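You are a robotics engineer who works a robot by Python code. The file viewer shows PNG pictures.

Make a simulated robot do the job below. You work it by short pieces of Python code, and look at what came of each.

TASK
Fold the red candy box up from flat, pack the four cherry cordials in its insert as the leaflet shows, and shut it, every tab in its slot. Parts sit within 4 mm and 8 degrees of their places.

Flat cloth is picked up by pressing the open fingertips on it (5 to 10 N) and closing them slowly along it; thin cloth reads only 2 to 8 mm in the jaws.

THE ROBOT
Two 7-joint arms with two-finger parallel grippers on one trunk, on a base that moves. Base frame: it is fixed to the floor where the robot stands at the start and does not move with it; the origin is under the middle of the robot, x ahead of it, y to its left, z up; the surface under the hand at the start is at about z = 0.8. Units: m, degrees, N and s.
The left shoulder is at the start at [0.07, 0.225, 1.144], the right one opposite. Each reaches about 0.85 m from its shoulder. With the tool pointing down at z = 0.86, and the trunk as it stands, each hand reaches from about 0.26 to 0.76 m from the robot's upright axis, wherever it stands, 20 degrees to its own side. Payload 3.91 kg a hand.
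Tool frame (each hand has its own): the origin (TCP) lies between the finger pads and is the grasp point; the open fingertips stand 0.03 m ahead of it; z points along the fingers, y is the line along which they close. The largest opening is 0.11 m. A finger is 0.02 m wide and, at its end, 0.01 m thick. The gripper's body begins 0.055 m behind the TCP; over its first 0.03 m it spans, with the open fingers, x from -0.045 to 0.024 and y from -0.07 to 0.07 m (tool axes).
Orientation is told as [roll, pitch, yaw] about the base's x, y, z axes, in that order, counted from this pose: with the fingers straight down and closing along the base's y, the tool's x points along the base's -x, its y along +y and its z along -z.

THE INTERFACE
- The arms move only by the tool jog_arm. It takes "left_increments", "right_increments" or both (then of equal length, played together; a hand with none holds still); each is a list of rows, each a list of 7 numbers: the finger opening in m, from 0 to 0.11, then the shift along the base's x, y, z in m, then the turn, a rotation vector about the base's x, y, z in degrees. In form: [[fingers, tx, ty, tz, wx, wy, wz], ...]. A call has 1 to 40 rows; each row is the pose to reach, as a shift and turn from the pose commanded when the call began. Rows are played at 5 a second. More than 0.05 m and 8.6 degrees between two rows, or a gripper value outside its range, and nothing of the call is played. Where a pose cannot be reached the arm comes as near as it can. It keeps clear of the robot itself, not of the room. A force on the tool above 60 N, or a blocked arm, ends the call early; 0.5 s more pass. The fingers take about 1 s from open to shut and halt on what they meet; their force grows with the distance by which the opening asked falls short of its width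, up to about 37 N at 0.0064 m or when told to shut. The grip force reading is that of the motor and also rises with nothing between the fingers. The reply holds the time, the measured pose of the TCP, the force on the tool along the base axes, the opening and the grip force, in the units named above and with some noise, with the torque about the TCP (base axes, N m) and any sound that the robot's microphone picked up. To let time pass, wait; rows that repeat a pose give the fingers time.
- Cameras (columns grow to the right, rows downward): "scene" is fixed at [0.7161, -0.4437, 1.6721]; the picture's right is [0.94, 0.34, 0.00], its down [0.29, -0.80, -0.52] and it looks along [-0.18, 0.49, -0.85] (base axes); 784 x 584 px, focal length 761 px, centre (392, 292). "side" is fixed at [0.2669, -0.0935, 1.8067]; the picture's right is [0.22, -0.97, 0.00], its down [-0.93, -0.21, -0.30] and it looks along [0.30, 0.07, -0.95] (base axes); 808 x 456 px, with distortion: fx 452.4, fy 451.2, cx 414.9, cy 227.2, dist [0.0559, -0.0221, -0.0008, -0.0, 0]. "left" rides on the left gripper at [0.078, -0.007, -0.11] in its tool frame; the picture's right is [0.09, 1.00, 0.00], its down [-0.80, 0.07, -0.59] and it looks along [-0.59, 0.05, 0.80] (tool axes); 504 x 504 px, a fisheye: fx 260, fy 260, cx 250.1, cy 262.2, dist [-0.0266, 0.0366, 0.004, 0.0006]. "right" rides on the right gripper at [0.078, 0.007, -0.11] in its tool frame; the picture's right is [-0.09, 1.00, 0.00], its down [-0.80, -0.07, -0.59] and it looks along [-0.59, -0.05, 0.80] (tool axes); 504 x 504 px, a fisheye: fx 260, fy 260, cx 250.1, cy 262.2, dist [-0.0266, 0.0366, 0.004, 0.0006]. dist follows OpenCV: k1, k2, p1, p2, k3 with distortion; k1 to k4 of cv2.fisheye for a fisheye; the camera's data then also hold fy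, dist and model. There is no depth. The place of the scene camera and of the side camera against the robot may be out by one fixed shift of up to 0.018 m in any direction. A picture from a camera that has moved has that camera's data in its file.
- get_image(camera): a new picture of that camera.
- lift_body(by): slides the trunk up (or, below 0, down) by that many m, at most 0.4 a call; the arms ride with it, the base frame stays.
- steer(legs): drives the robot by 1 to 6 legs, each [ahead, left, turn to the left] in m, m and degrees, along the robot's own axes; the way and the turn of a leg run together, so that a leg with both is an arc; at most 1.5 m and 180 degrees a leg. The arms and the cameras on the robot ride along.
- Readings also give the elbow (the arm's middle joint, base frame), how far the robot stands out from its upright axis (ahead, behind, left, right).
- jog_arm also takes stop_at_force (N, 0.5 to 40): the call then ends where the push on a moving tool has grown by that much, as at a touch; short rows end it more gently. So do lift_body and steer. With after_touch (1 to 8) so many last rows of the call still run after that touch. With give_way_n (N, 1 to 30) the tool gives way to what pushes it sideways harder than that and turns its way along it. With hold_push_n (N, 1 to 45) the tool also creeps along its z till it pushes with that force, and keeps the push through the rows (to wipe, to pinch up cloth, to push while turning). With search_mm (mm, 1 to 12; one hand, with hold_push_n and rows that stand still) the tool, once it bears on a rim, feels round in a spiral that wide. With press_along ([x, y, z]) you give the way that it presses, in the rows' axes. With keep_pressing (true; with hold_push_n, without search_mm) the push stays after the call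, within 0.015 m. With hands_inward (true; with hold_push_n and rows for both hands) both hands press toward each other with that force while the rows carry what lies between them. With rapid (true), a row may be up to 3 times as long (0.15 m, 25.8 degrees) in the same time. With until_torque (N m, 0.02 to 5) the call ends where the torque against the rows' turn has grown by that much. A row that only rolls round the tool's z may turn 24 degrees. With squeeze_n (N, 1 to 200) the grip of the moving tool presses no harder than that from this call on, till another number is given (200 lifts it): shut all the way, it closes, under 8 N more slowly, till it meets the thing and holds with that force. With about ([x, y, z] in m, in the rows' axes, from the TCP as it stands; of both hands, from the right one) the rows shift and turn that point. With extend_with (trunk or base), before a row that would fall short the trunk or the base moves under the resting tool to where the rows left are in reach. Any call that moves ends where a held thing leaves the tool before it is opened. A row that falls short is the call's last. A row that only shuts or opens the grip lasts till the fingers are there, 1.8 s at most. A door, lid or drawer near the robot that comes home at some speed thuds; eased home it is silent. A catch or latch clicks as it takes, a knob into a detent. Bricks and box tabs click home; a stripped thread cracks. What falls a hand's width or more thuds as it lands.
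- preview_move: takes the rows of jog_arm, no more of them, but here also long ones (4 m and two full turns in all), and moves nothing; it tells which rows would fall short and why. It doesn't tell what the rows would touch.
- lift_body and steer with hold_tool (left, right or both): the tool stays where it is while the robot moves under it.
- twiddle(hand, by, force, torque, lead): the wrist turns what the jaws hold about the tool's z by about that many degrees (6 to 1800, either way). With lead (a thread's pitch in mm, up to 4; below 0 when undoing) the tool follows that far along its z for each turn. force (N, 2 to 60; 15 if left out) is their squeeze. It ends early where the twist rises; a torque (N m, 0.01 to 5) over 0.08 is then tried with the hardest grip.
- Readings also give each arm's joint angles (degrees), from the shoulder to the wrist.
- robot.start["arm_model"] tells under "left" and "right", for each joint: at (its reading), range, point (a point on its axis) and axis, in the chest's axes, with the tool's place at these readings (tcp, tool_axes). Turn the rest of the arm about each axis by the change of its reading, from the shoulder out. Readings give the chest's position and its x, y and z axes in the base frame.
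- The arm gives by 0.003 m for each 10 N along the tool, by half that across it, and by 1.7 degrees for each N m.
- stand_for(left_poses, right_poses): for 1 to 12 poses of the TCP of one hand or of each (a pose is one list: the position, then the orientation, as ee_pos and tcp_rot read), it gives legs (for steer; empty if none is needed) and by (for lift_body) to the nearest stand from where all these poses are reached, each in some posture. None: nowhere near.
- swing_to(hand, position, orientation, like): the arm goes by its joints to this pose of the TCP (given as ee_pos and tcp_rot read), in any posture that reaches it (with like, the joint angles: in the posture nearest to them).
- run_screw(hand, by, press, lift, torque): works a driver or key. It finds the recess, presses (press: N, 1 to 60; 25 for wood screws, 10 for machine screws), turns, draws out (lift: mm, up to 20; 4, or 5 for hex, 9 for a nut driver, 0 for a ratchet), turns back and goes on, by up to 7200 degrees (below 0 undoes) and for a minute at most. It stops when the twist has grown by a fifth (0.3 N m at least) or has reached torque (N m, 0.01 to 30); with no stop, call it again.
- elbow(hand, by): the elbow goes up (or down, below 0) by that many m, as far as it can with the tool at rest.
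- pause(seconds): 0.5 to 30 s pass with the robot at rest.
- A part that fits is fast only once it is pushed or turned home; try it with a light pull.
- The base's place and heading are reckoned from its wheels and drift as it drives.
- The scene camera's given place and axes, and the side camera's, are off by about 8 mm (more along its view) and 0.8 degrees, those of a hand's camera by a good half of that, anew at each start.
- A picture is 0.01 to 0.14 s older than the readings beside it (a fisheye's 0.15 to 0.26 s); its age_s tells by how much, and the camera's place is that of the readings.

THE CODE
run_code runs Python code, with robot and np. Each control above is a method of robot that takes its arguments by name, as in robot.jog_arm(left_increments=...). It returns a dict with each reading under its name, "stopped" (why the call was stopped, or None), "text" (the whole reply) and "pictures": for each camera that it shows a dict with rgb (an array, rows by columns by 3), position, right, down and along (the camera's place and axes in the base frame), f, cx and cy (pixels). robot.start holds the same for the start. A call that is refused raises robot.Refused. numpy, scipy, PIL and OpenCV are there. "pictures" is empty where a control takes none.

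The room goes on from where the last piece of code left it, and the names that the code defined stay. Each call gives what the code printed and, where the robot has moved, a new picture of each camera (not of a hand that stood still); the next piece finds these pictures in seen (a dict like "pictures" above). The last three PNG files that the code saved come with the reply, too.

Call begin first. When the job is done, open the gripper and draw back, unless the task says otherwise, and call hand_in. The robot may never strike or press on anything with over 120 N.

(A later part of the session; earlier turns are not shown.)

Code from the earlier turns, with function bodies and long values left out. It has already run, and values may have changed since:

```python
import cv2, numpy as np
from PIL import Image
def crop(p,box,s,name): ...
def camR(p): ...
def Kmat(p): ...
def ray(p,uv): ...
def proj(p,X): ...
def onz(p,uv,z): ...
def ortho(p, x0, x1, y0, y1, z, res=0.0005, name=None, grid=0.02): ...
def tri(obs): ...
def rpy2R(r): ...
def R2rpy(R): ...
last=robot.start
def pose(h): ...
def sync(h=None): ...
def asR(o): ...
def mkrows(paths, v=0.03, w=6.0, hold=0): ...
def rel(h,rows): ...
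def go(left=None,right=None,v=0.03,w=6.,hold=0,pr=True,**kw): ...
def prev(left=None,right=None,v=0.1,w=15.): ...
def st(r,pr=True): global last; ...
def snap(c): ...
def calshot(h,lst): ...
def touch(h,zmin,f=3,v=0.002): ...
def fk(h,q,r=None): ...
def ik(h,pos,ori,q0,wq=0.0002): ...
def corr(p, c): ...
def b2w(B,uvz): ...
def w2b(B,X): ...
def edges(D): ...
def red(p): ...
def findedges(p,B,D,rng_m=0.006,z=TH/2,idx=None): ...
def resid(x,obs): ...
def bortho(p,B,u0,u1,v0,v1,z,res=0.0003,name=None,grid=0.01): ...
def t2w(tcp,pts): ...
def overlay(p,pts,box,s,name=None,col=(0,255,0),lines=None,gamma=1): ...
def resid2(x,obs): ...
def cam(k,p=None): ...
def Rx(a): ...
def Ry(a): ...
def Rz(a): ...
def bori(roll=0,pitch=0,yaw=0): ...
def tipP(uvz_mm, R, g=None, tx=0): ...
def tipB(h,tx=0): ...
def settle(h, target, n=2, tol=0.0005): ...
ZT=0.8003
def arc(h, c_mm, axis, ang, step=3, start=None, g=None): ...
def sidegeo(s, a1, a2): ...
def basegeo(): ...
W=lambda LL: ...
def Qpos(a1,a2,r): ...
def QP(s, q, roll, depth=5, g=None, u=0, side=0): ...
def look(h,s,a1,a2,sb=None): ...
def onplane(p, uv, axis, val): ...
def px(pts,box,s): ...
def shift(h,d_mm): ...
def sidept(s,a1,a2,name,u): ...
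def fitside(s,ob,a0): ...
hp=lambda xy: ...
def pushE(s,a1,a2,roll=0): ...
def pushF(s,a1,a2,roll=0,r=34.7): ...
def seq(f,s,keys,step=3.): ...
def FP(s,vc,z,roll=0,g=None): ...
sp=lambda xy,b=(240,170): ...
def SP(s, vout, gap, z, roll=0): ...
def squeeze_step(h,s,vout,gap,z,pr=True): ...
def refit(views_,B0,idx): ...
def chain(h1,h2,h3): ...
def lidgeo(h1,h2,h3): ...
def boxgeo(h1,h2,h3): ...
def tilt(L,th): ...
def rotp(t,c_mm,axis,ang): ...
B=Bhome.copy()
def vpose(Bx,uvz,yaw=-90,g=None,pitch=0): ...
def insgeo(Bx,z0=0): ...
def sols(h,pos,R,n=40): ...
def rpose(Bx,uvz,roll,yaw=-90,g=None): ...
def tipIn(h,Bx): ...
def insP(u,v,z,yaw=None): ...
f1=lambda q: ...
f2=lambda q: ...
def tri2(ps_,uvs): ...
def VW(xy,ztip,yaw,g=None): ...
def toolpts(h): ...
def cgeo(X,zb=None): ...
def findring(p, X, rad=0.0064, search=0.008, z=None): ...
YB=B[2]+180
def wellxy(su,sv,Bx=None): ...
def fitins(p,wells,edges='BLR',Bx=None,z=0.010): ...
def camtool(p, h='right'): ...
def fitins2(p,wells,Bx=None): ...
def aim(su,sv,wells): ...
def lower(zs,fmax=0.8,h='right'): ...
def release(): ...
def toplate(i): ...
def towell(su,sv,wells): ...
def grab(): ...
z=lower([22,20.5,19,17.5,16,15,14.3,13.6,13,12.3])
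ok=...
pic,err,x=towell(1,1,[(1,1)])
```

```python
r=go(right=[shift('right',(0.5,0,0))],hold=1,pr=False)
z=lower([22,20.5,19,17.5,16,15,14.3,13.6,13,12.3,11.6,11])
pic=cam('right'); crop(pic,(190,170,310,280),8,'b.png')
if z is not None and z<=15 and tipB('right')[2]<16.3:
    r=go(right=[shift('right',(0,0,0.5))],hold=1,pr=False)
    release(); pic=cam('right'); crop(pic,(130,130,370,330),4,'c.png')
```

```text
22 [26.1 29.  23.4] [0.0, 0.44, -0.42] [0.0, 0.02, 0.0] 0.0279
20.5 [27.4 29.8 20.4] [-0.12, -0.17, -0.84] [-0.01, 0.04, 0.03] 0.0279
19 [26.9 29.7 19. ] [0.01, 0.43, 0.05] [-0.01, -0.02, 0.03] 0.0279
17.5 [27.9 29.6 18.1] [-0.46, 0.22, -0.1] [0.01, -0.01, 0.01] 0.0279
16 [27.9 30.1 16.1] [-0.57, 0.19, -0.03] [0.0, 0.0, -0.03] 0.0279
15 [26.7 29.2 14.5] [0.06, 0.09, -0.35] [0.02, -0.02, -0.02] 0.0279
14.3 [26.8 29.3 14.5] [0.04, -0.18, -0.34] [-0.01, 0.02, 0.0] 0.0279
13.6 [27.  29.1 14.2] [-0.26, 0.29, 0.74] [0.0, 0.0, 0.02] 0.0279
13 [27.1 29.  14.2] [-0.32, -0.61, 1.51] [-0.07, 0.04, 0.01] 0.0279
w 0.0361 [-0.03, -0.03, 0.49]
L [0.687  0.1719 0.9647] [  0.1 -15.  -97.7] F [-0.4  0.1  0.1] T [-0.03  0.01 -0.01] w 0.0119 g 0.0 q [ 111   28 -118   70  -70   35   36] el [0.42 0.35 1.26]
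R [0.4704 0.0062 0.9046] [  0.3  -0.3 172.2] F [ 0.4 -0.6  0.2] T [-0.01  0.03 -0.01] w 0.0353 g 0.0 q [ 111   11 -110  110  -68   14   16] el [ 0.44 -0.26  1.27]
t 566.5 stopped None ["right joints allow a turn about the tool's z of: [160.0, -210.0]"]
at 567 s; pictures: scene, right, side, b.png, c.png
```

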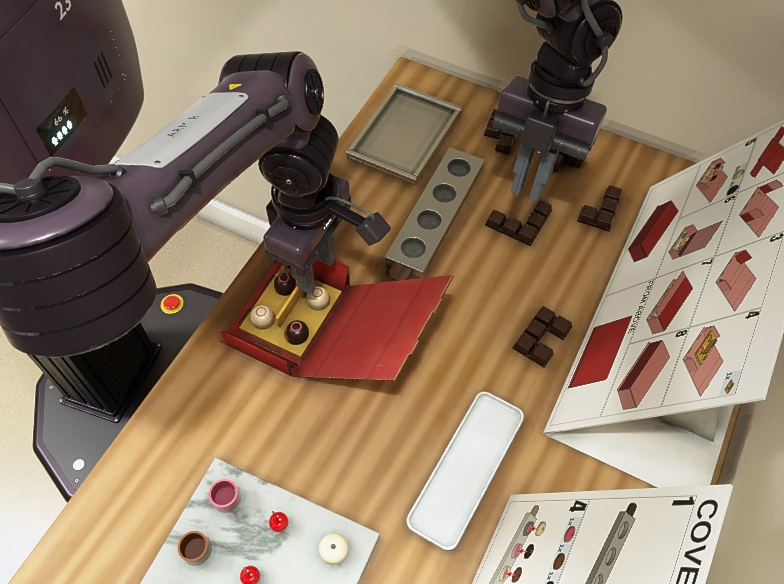

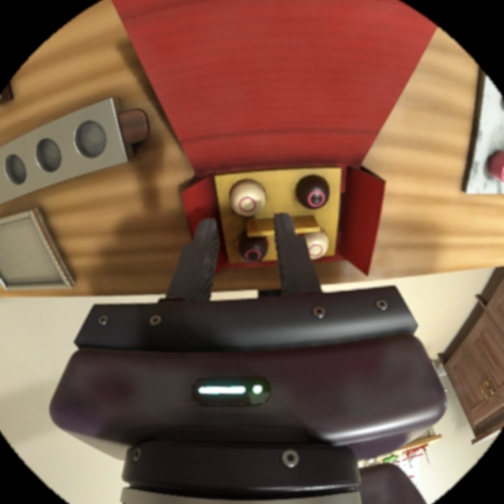

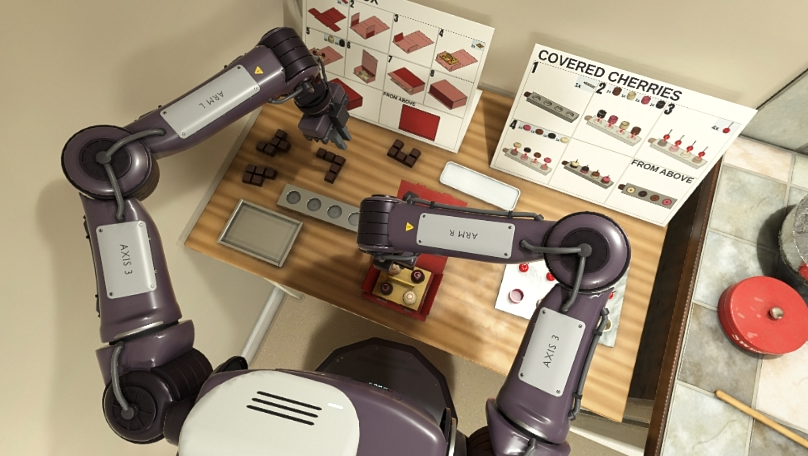

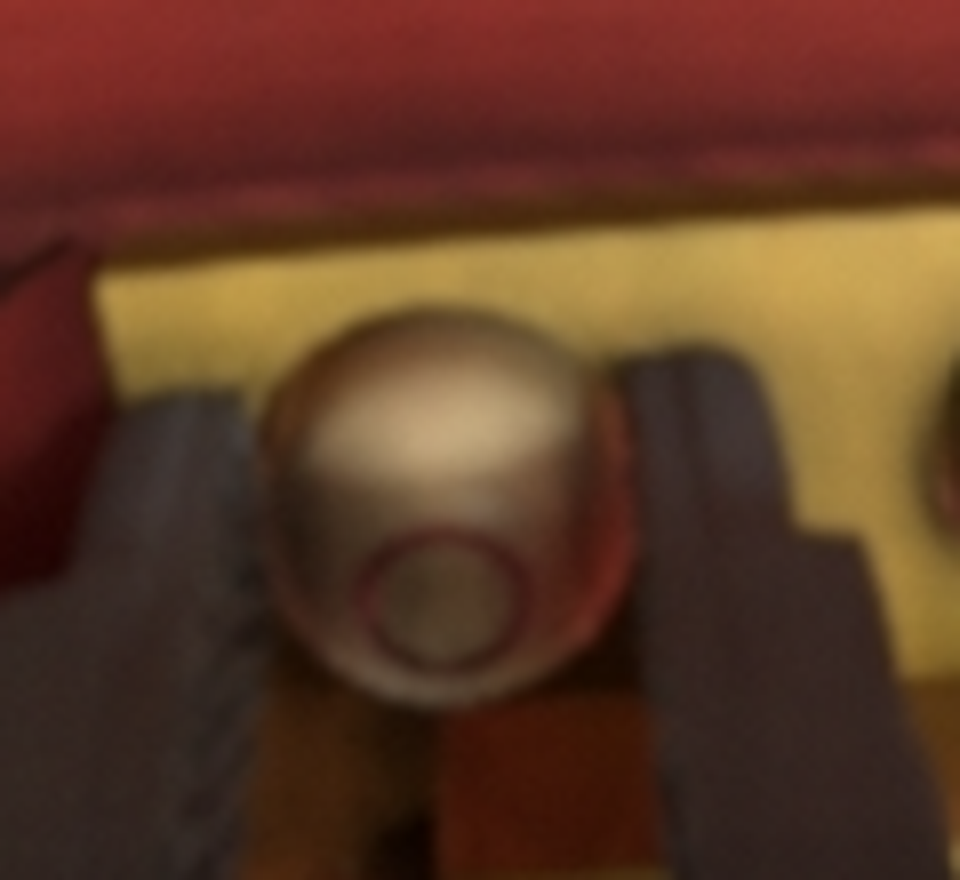

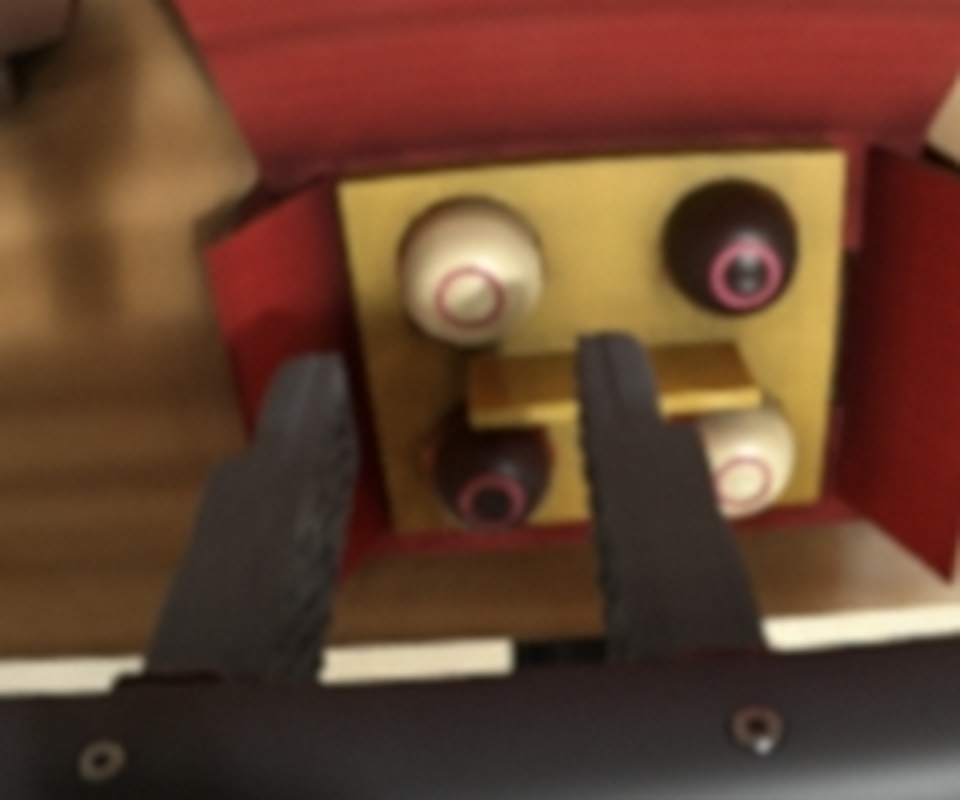

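```python
path=[VW((0.45,-0.05),95,YB,0.035),VW((0.44,-0.13),95,125),QP(-1,[105,85],-35,0,g=0.035,u=-12)]
prev(right=path+[QP(-1,[75,44],-35,0,g=0.035,u=-12)])
r=go(right=path,v=0.018,w=6,hold=2,squeeze_n=200)
ps=cam('scene'); pd=cam('side'); pr_=cam('right')
for su,sv in[(-1,1),(-1,-1),(1,1),(1,-1)]:
    obs=[]
    for p in(ps,pd,pr_):
        X,s=findring(p,wellxy(su,sv),z=ZT+0.031,search=0.005); obs.append((p,proj(p,X)[0])); print('   ',np.round(w2b(B,X)[0]*1000,1),round(s,2),end='')
    print(' tri',np.round(w2b(B,tri(obs)[0])[0]*1000,1))
overlay(ps,None,(200,220,470,400),4,'b.png',lines=insgeo(B,0.002)+boxgeo(42,0,0))
overlay(pr_,None,(80,80,420,320),3,'a.png',lines=insgeo(B,0.002)+boxgeo(42,0,0))
crop(pd,(350,230,460,330),9,'c.png')
```

```text
every row is in reach
L [0.6867 0.1699 0.9642] [  0.1 -14.9 -97.7] F [-0.1 -0.  -0.1] T [-0.01 -0.02  0.01] w 0.0119 g 0.1 q [ 111   28 -118   70  -70   36   36] el [0.42 0.35 1.25]
R [ 0.4095 -0.1404  0.9091] [  0.  -35.2  82.1] F [0.1 0.2 0.5] T [ 0.01  0.   -0.02] w 0.0353 g 0.0 q [ 107   82 -118  142  -49    7   67] el [ 0.22 -0.52  1.17]
t 572.2 stopped None ["right joints allow a turn about the tool's z of: [100.0, -240.0]"]
    [-23.9  29.5  31. ] 0.66    [-23.9  29.1  31. ] 0.51    [-23.5  31.   31. ] 0.16 tri [-23.7  29.1  31.8]
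    [-23.5 -26.4  31. ] 0.66    [-23.6 -27.   31. ] 0.48    [-23.4 -25.6  31. ] 0.6 tri [-23.4 -26.9  31.7]
    [25.3 29.5 31. ] 0.65    [25.1 29.3 31. ] 0.45    [24.9 29.4 31. ] 0.1 tri [25.1 29.4 31. ]
    [ 26.5 -24.9  31. ] 0.69    [ 26.6 -25.5  31. ] 0.53    [ 26.3 -24.8  31. ] 0.25 tri [ 26.5 -25.3  31.3]
at 572 s; pictures: scene, right, side, b.png, a.png, c.png
```

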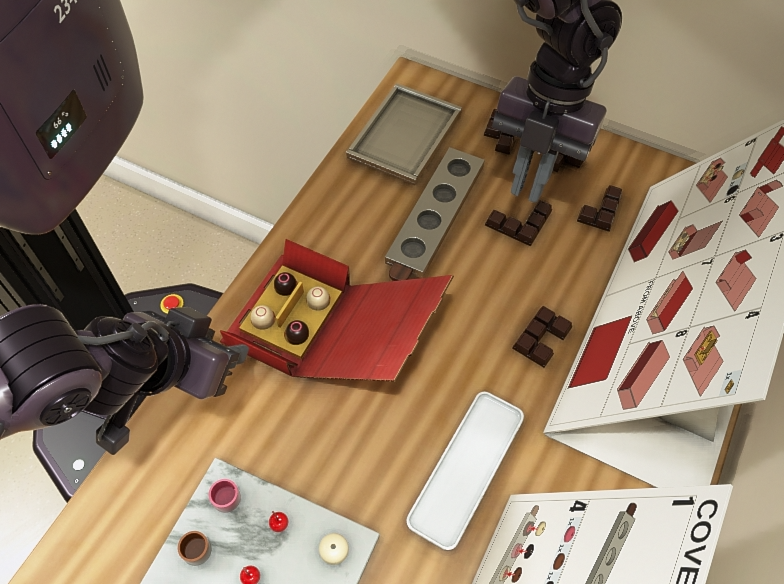

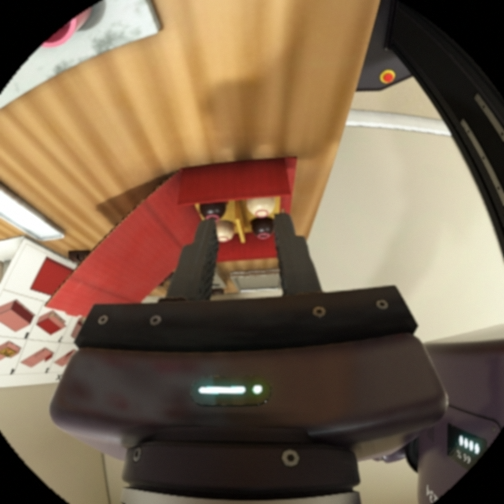

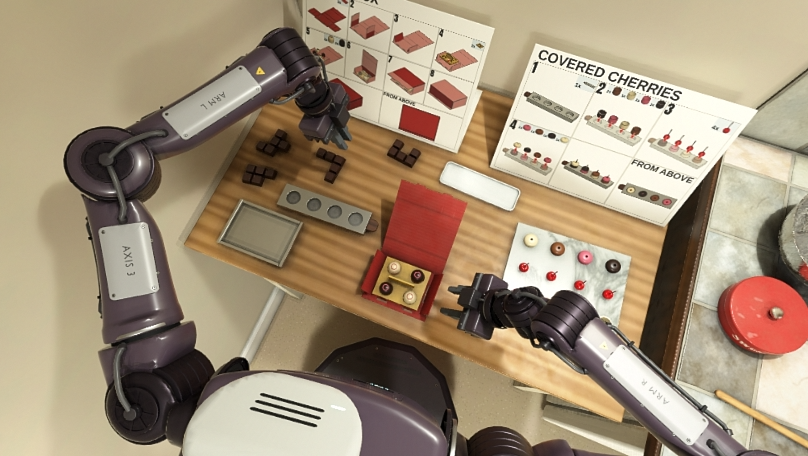

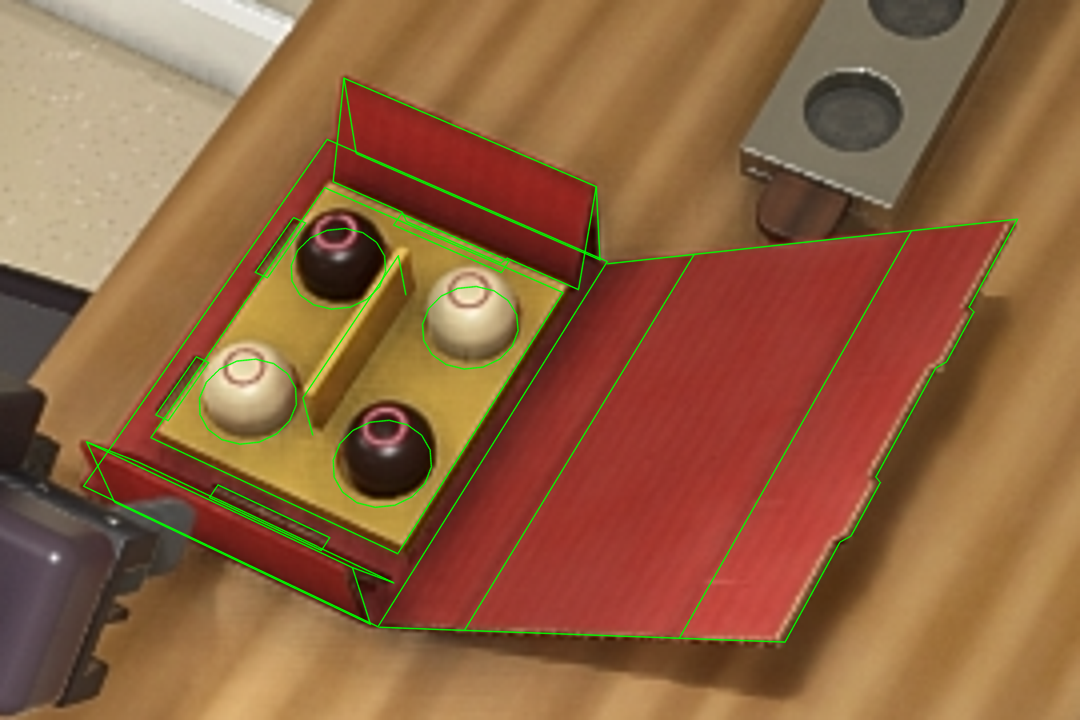

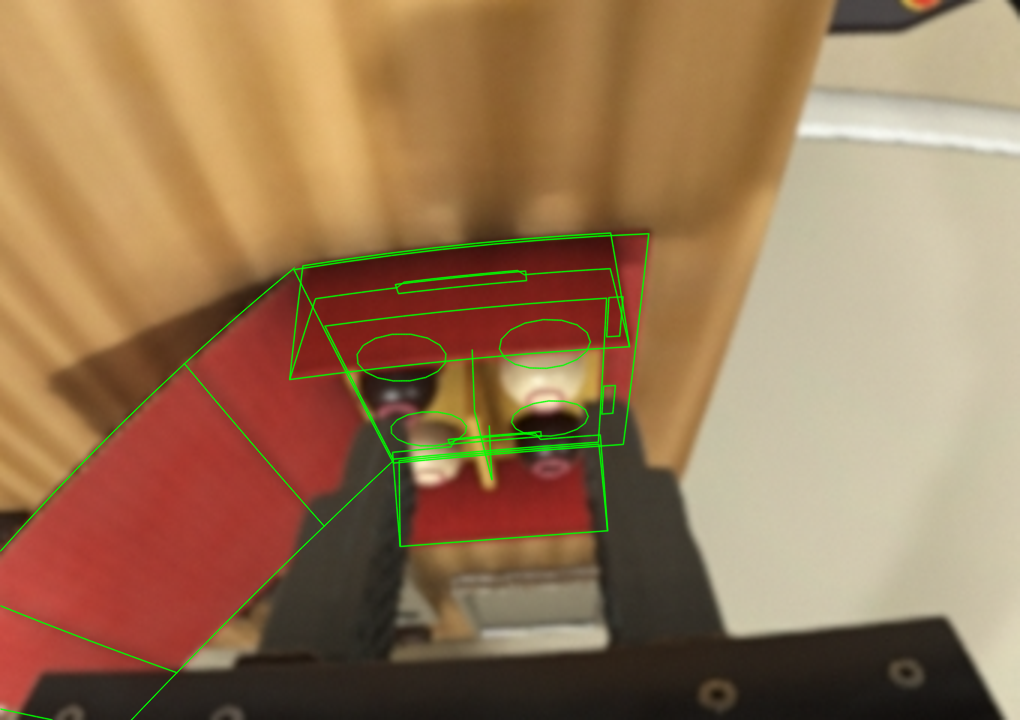

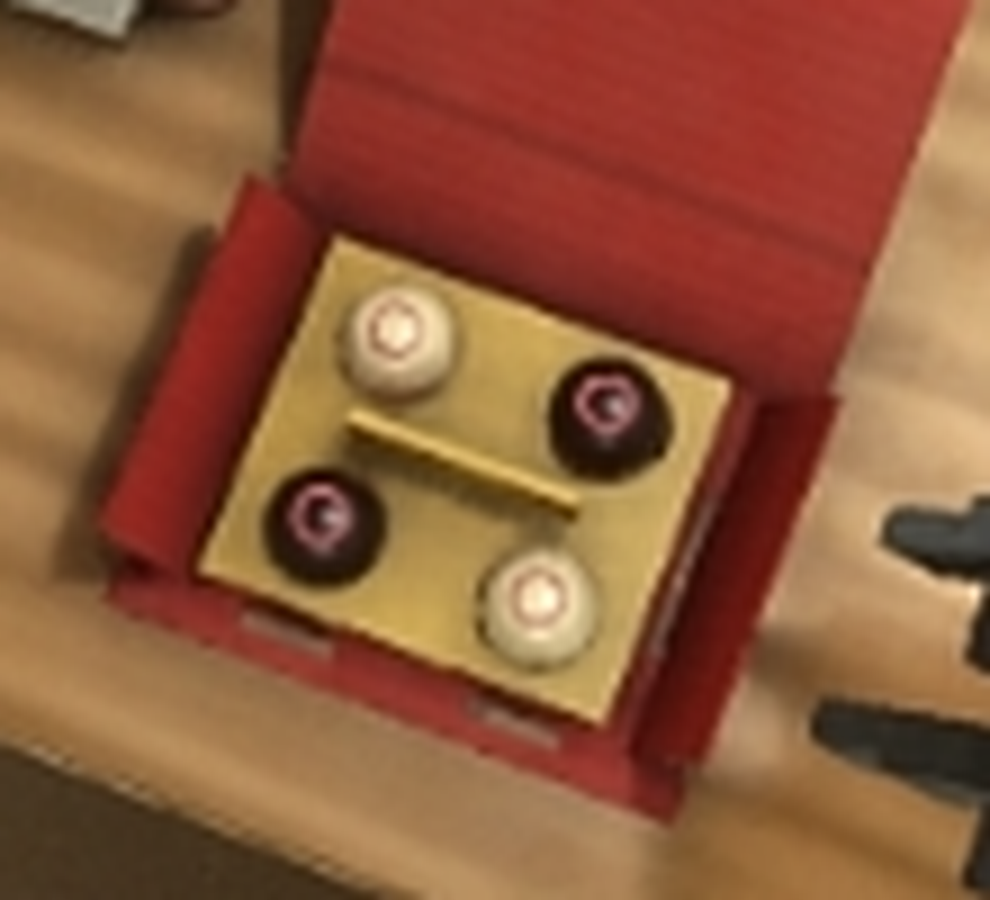

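```python
B=np.r_[b2w(B,[(0.0003,0.0005,0)])[0][:2],B[2]]
r=go(right=[QP(-1,[76,56],-35,0,g=0.035,u=-12)],v=0.008,hold=1,pr=False)
r=go(right=[QP(-1,[76,38],-35,0,g=0.035,u=-12)],v=0.0012,stop_at_force=2.0)
r=st(robot.pause(seconds=0.6)); print(tipB('right'))
sync('left')
pr_=cam('right'); ps=cam('scene'); pd=cam('side')
overlay(pr_,None,(130,130,370,300),4,'a.png',lines=boxgeo(42,0,0))
crop(pd,(390,250,480,330),10,'c.png'); crop(ps,(180,290,320,400),7,'b.png')
```

```text
L [0.6867 0.17   0.9641] [  0.1 -14.9 -97.7] F [-0.7  0.   0.3] T [-0.04  0.    0.01] w 0.0119 g 0.1 q [ 111   28 -118   70  -70   36   36] el [0.42 0.35 1.25]
R [ 0.4145 -0.1105  0.87  ] [  0.  -35.3  82.1] F [-0.4  0.6 -0.3] T [0.01 0.01 0.01] w 0.0353 g 0.1 q [  99   72 -120  138  -40   -1   67] el [ 0.27 -0.51  1.17]
t 576.5 stopped stopped in row 11 (right hand): the force on the tool changed by as much as was asked; the commanded pose now lies on the row's line, as far along as the tool got ["right joints allow a turn about the tool's z of: [100.0, -240.0]", "stopped in row 11 (right hand): the force on the tool changed by as much as was asked; the commanded pose now lies on the row's line, as far along as the tool got"]
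L [0.6867 0.17   0.9642] [  0.1 -14.9 -97.7] F [ 0.5  0.  -0.5] T [-0.01 -0.01 -0.01] w 0.0119 g 0.0 q [ 111   28 -118   70  -70   36   36] el [0.42 0.35 1.25]
R [ 0.4145 -0.1107  0.8699] [  0.  -35.3  82.1] F [0.  0.1 0. ] T [-0.02 -0.01  0.02] w 0.0353 g 0.0 q [  99   72 -120  138  -40   -1   67] el [ 0.27 -0.51  1.17]
t 577.1 stopped None []
[-12.  -75.6  45.1]
at 577 s; pictures: scene, right, side, a.png, c.png, b.png
```

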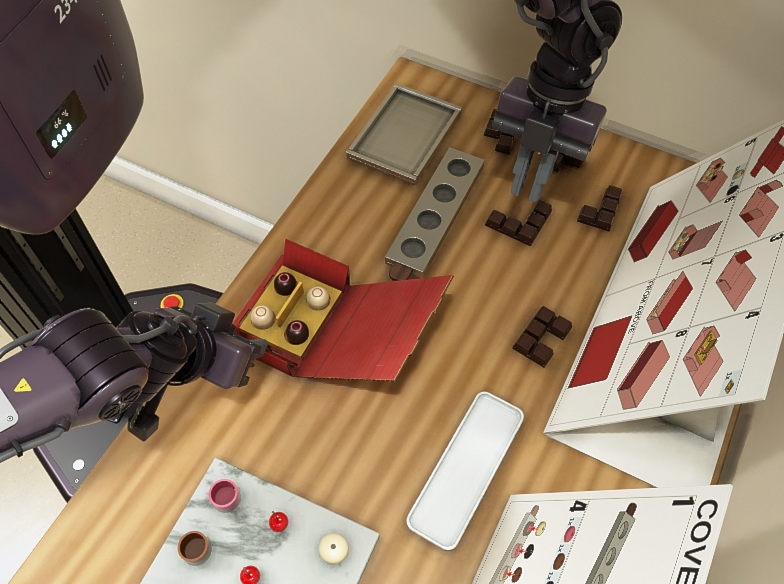

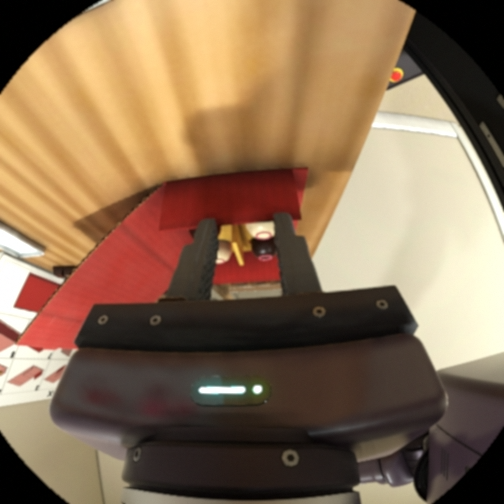

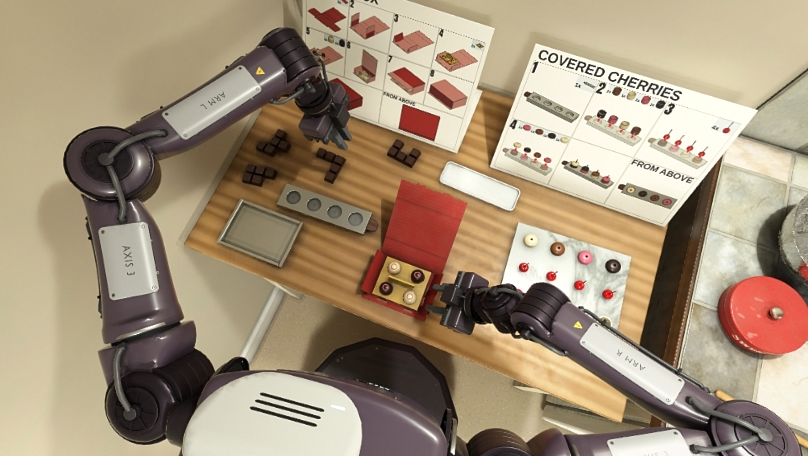

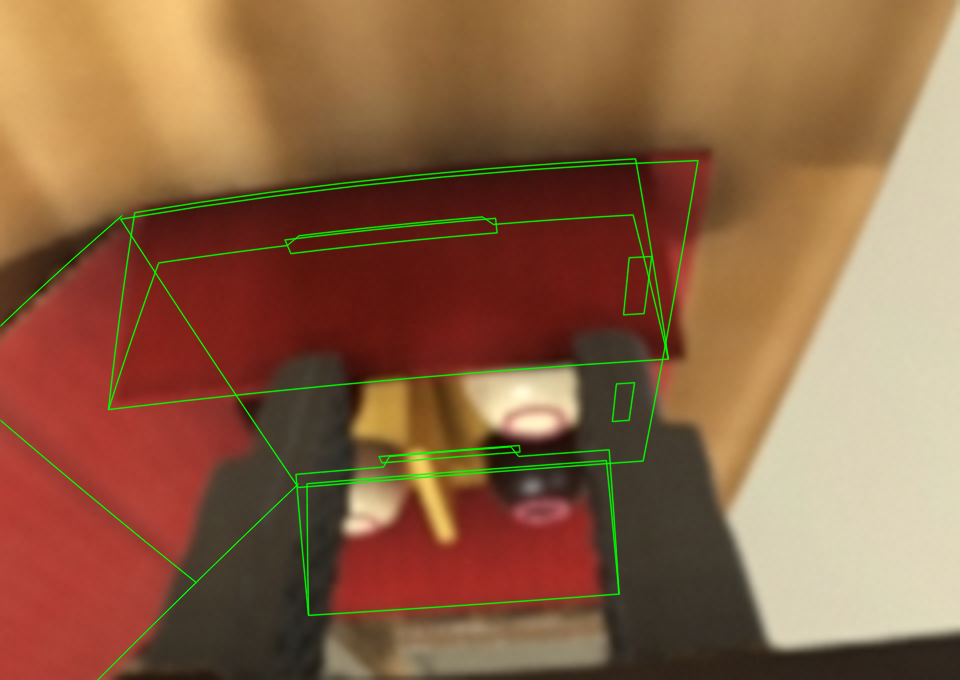

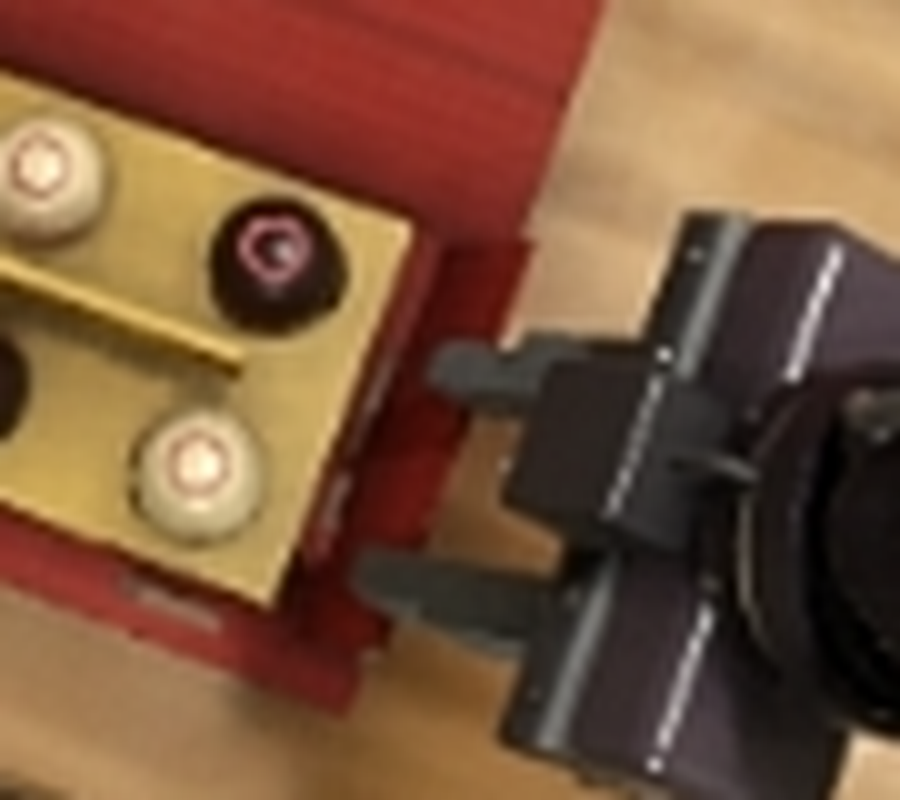

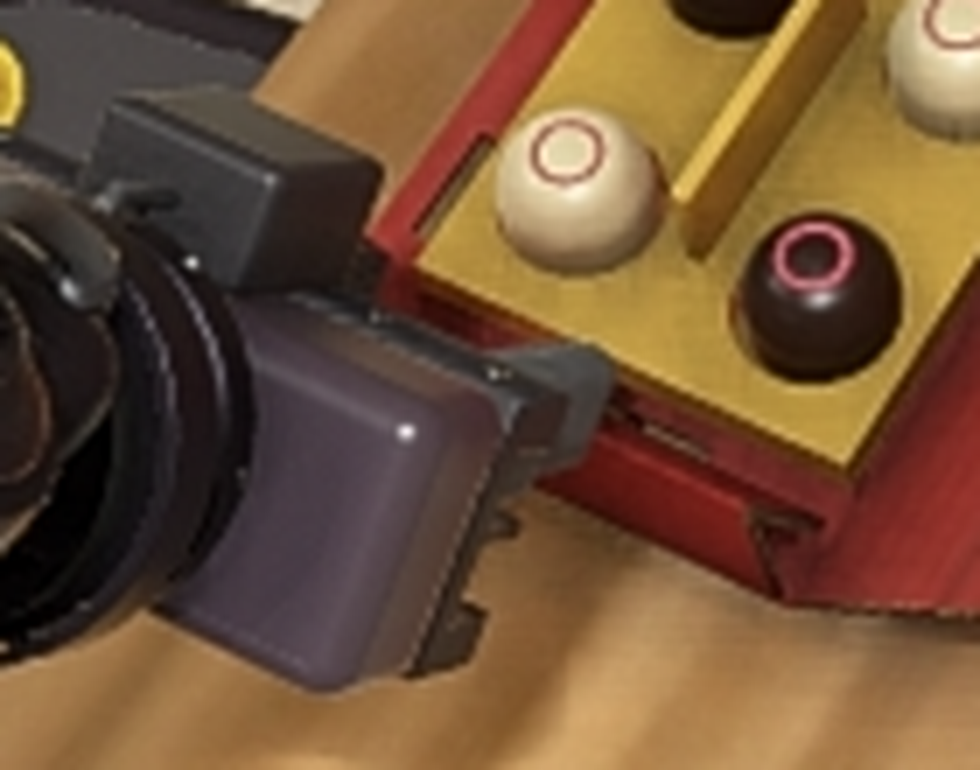

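```python
def LP(u,z,v=-8,g=None): return vpose(B,(u,v,z),yaw=-180,g=g)
path=[vpose(B,(215,170,150),yaw=-135,g=0.002),LP(215,150,90),LP(215,150),LP(210,106)]
def pushpath(h1,h2,r=None,below=22):
    P1,P2,P3,E,T=chain(h1,h2,0)
    return LP(E[0]+11,E[1]-below)
prev(left=path+[pushpath(h,0) for h in(50,60,70,80,90)]+[LP(62,135),LP(20,120),LP(-20,85),LP(-30,48)])
r=go(left=path,v=0.018,w=6,hold=2)
pl=cam('left'); overlay(pl,None,(50,100,450,330),2.5,'a.png',lines=boxgeo(42,0,0))
```

```text
every row is in reach
L [ 0.6476 -0.0587  0.9359] [  0.2  -0.1 172.3] F [-0.  -0.1 -0.1] T [ 0.   -0.03  0.04] w 0.0001 g 26.9 q [ 113  -12 -127   60  -64   40  -24] el [0.43 0.15 1.27]
R [ 0.4151 -0.1101  0.8705] [  0.  -35.3  82.1] F [-0.  -0.3  0. ] T [ 0.01 -0.01  0.01] w 0.0353 g 0.2 q [  99   72 -120  138  -40   -1   67] el [ 0.27 -0.51  1.17]
t 582.8 stopped None ["left joints allow a turn about the tool's z of: [170.0, -210.0]"]
at 583 s; pictures: scene, left, side, a.png
```

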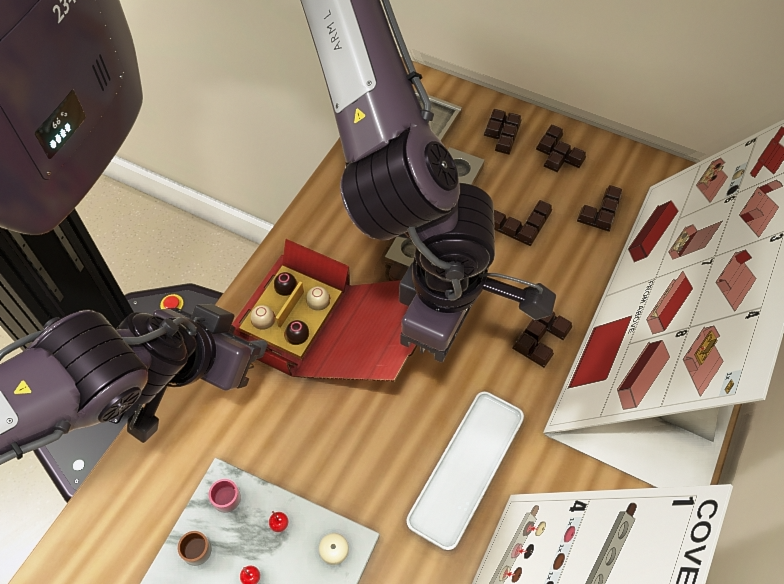

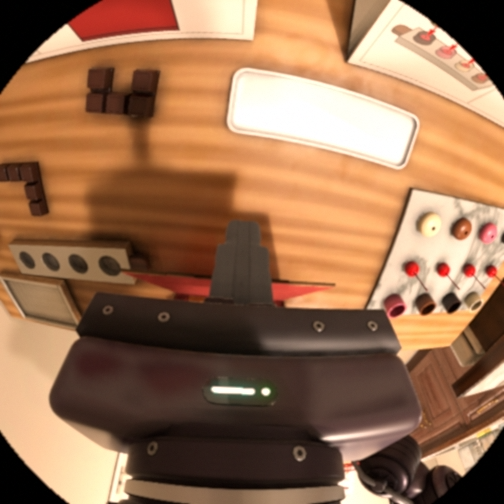

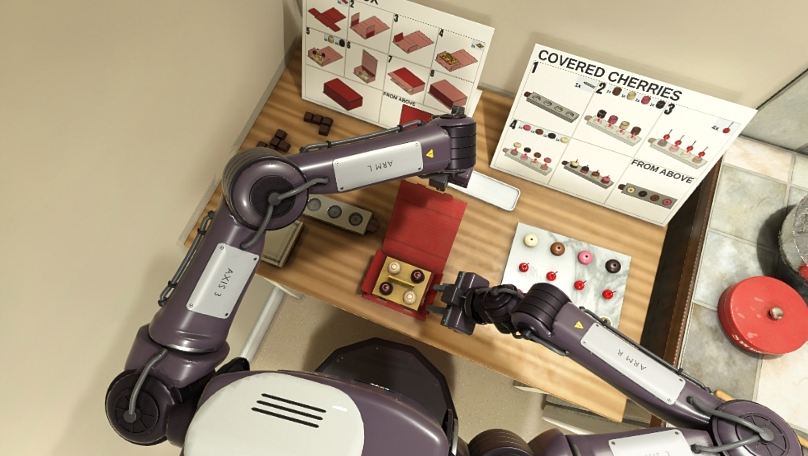

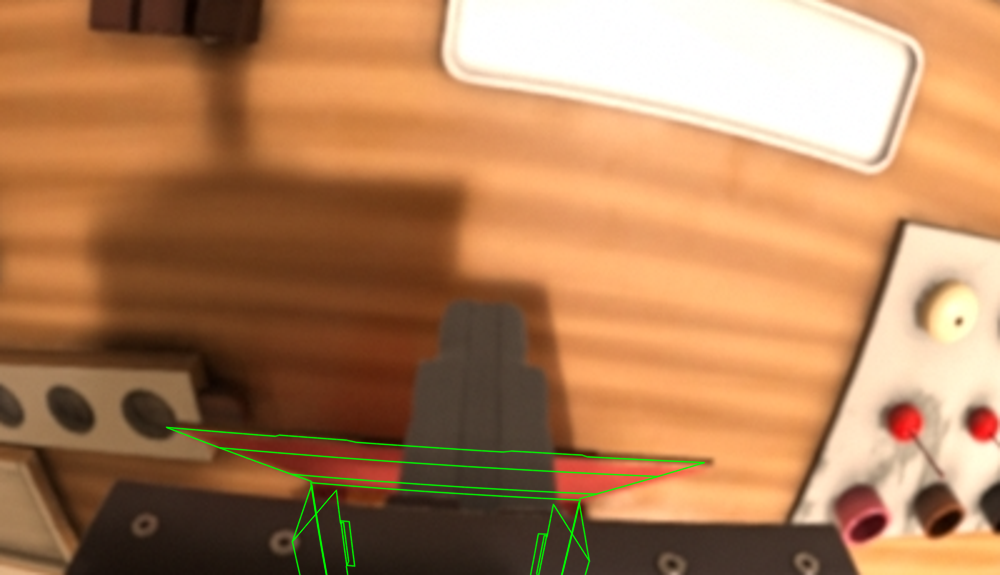

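```python
for i in range(6):
    r=go(right=[shift('right',(0,0,-0.8))],hold=2,pr=False); f=np.array(r['right_mean force']); print(tipB('right'),f,r['right_torque'])
    if f[2]>7: break
def FB(h): return np.round(Rz(-B[2])@np.array(last[h+'_mean force'] if h+'_mean force' in last else last[h+'_ft_force']),1)
for hs in([44,46,48,50],[53,56,59,62]):
    r=go(left=[pushpath(h,0) for h in hs],v=0.005,hold=2,pr=False); print(hs[-1],'L',tipB('left'),FB('left'),'R',FB('right'),r['right_torque'])
ps=cam('scene'); pd=cam('side'); pr_=cam('right')
overlay(ps,None,(200,150,470,400),3.6,'b.png',lines=boxgeo(62,0,0))
overlay(pr_,None,(0,100,400,400),2.5,'a.png',lines=boxgeo(62,0,0))
```

```text
[-11.4 -75.   45.7] [-0.39 -0.1   0.01] [-0.02, 0.01, 0.02]
[-11.7 -76.1  46.4] [ 0.46 -0.22  2.4 ] [0.01, -0.01, 0.0]
[-11.6 -76.   46.3] [-0.59 -0.48  5.02] [0.06, 0.02, 0.0]
[-11.7 -76.   46.3] [-1.31 -0.46  4.52] [0.05, -0.02, 0.01]
[-11.7 -76.1  46.1] [-0.48 -0.32  7.42] [0.08, 0.02, 0.0]
50 L [181.5  -8.5 122. ] [0.8 0.1 0.3] R [-0.1 -0.5  7. ] [0.08, -0.02, 0.0]
62 L [148.3  -9.9 144.2] [ 1.2  0.4 -0.4] R [-1.2 -1.6  7. ] [0.13, 0.02, 0.04]
at 591 s; pictures: scene, left, side, b.png, a.png
```

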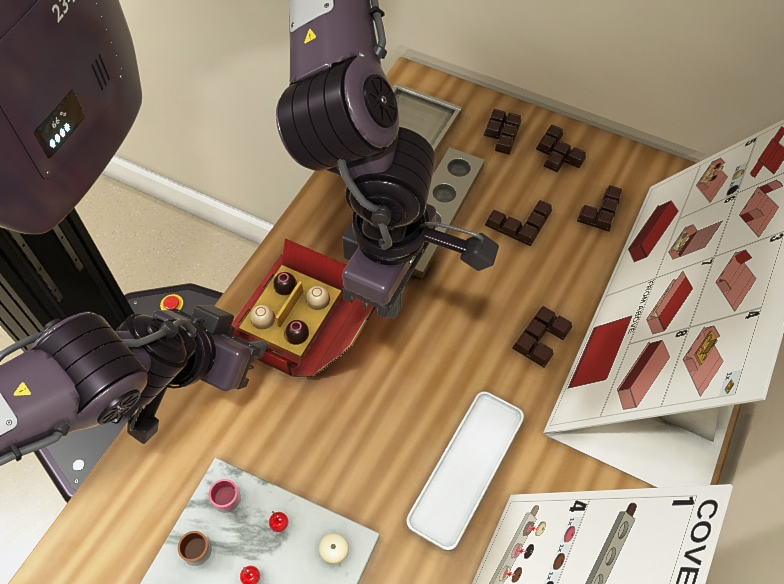

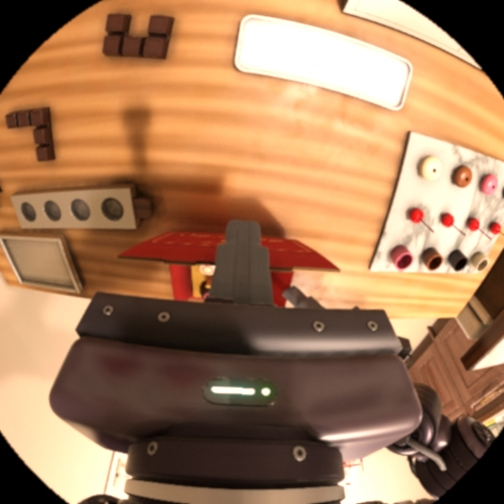

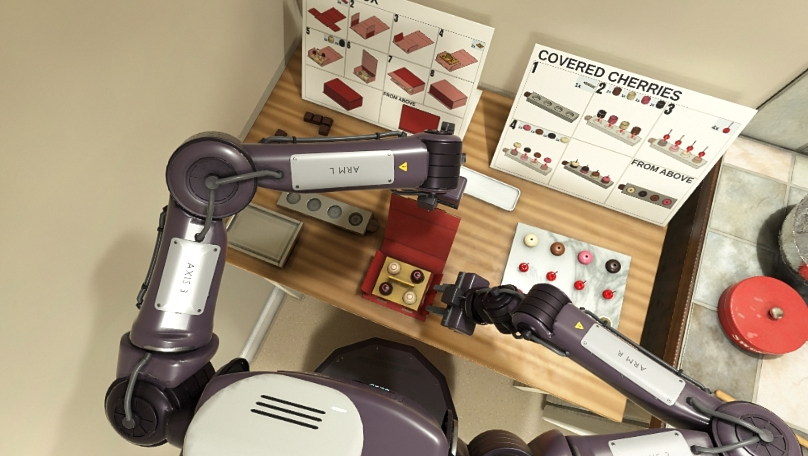

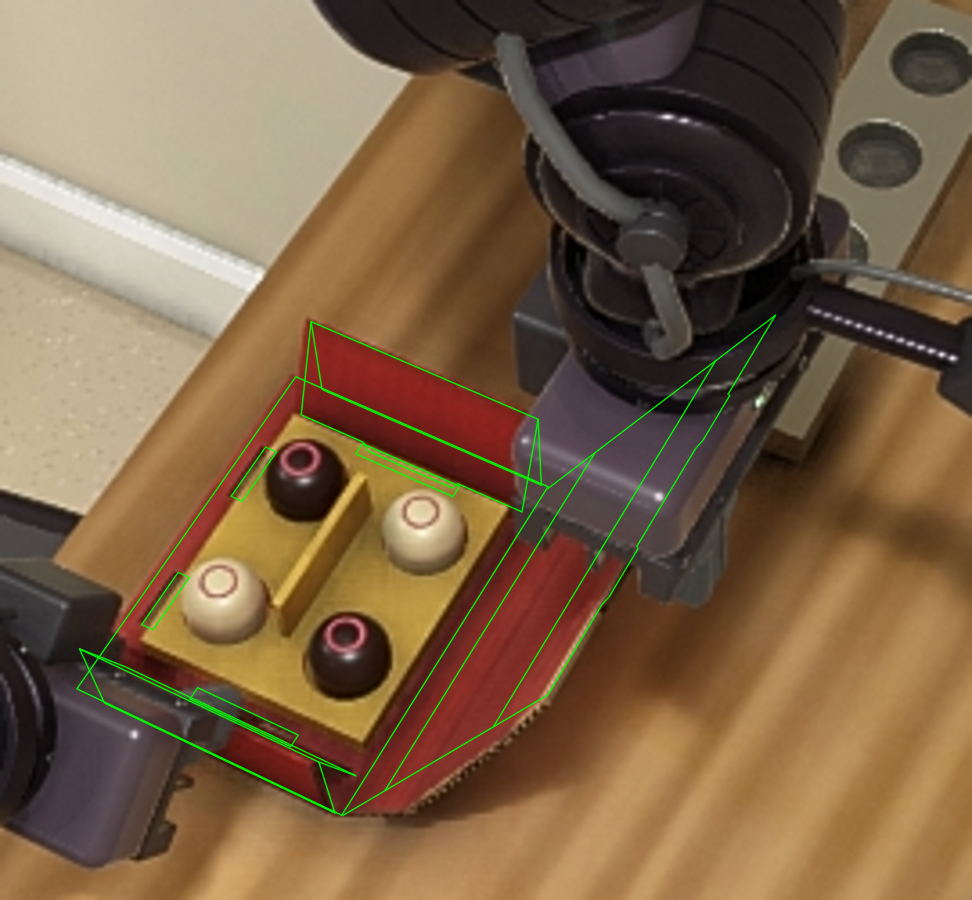

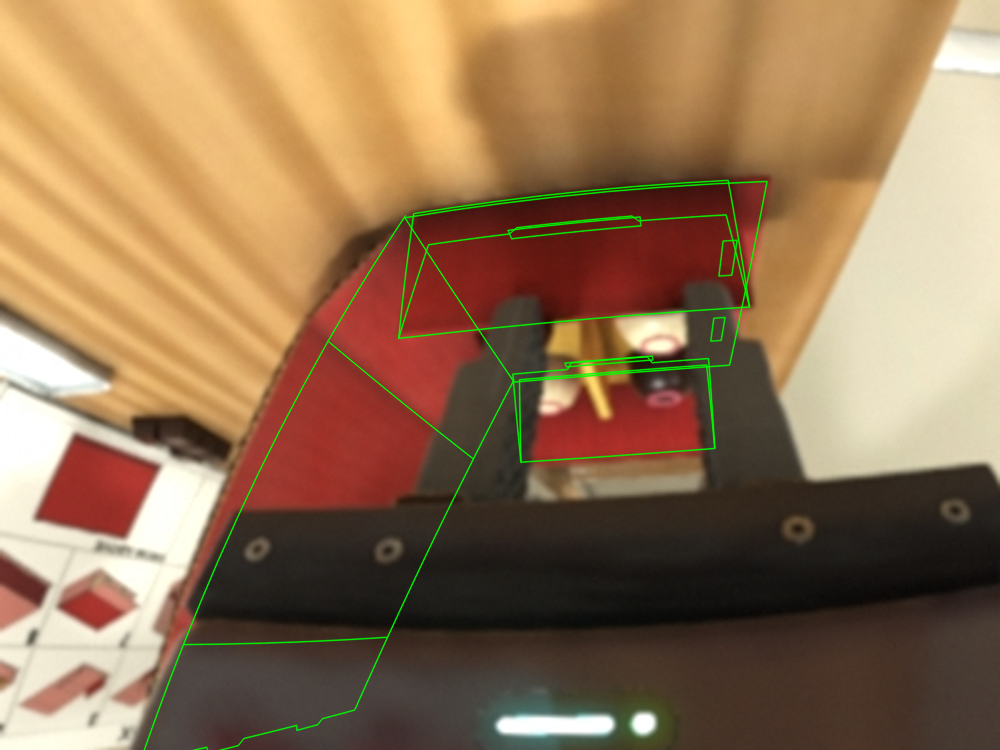

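```python
def onv(p,uv,v):
    o=w2b(B,p['position'])[0]; d=Rz(-B[2])@ray(p,uv)[0]; t=(v/1000-o[1])/d[1]; return (o+t*d)[[0,2]]*1000
def vortho(p,v,u0=-110,u1=200,z0=-10,z1=200,res=0.33,name=None,lines=None,gamma=0.8):
    us=np.arange(u1,u0,-res); zs=np.arange(z1,z0,-res); U,Z=np.meshgrid(us,zs)
    uv=proj(p,b2w(B,np.c_[U.ravel(),np.full(U.size,v),Z.ravel()]/1000)).astype(np.float32)
    im=cv2.remap((255*(p['rgb']/255.)**gamma).astype(np.uint8),uv[:,0].reshape(U.shape),uv[:,1].reshape(U.shape),cv2.INTER_CUBIC)
    f=lambda q:(int(round((u1-q[0])/res)),int(round((z1-q[1])/res)))
    for a in np.arange(np.ceil(u0/10)*10,u1,10):
        if a%20==0: cv2.putText(im,'%d'%a,(f((a,0))[0]-10,12),0,0.4,(0,255,255),1)
        for b in np.arange(np.ceil(z0/10)*10,z1,10): cv2.circle(im,f((a,b)),1,(0,255,255),-1)
    for b in np.arange(np.ceil(z0/10)*10,z1,10): cv2.putText(im,'%d'%b,(2,f((0,b))[1]+4),0,0.4,(0,255,255),1)
    for L in lines or []: cv2.polylines(im,[np.array([f(q) for q in L],np.int32)],False,(0,255,0),1,cv2.LINE_AA)
    if name: Image.fromarray(im).save(name)
    return im
vortho(ps,-73.7,name='a.png',lines=[chain(47,19,0)]); vortho(pr_,-73.7,name='b.png',lines=[chain(47,19,0)]);
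```

```text
at 591 s; pictures: a.png, b.png
```

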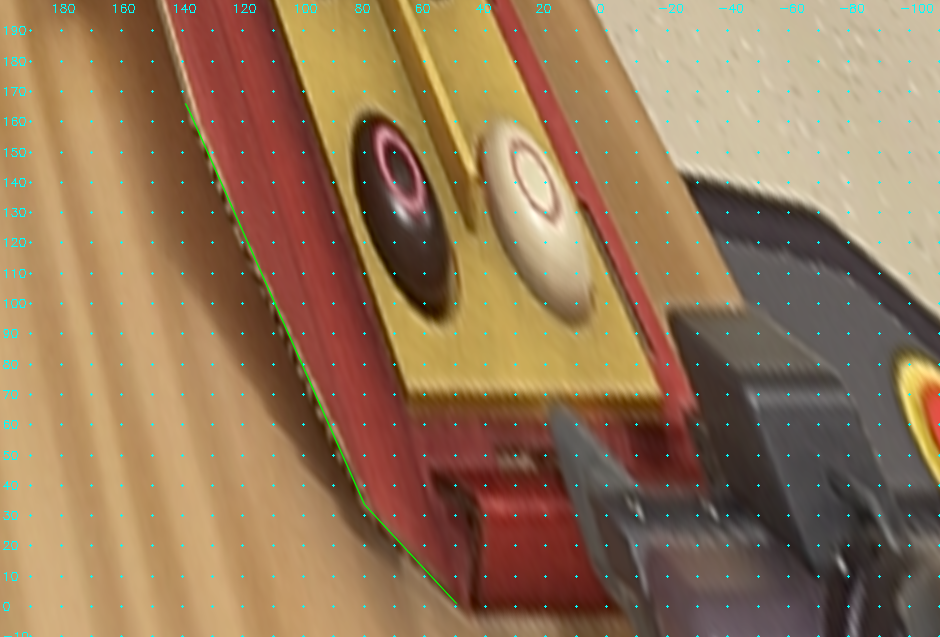

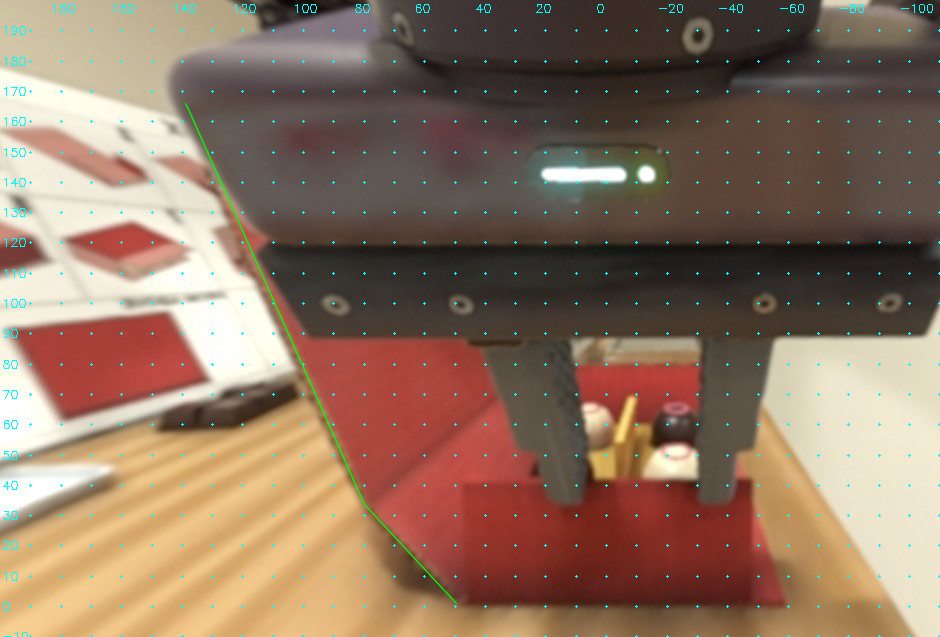

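```python
r=go(right=[shift('right',(0,0,-0.6))],hold=2,pr=False); print(FB('right'))
for q in[(135,148,-12),(120,150,-14),(105,150,-15),(90,148,-15)]:
    r=go(left=[LP(*q)],v=0.005,hold=2,pr=False); print('L',tipB('left'),FB('left'),'R',FB('right'),r['right_torque'],np.round(r['left_elbow'],2))
ps=cam('scene'); pr_=cam('right')
vortho(ps,-73.7,name='a.png',lines=[chain(53,35,0)]); vortho(pr_,-73.7,name='b.png',lines=[chain(53,35,0)]);
```

```text
[-1.5 -1.7  9.8]
L [133.9 -13.4 147.9] [ 1.2  0.8 -0.2] R [-1.6 -2.1  9.7] [0.11, 0.03, 0.03] [0.42 0.2  1.31]
L [119.2 -14.7 151.8] [0.5 0.3 0.2] R [-1.4 -1.9  9.7] [0.09, 0.06, 0.09] [0.42 0.21 1.32]
L [105.6 -15.3 150.2] [1.1 0.2 0.3] R [-1.4 -1.5  9.8] [0.13, 0.06, 0.03] [0.42 0.22 1.32]
L [ 90.4 -15.6 149.9] [1.5 2.1 5.2] R [-1.1 -1.6  8.9] [0.11, 0.06, 0.03] [0.42 0.22 1.32]
at 597 s; pictures: scene, left, side, a.png, b.png
```

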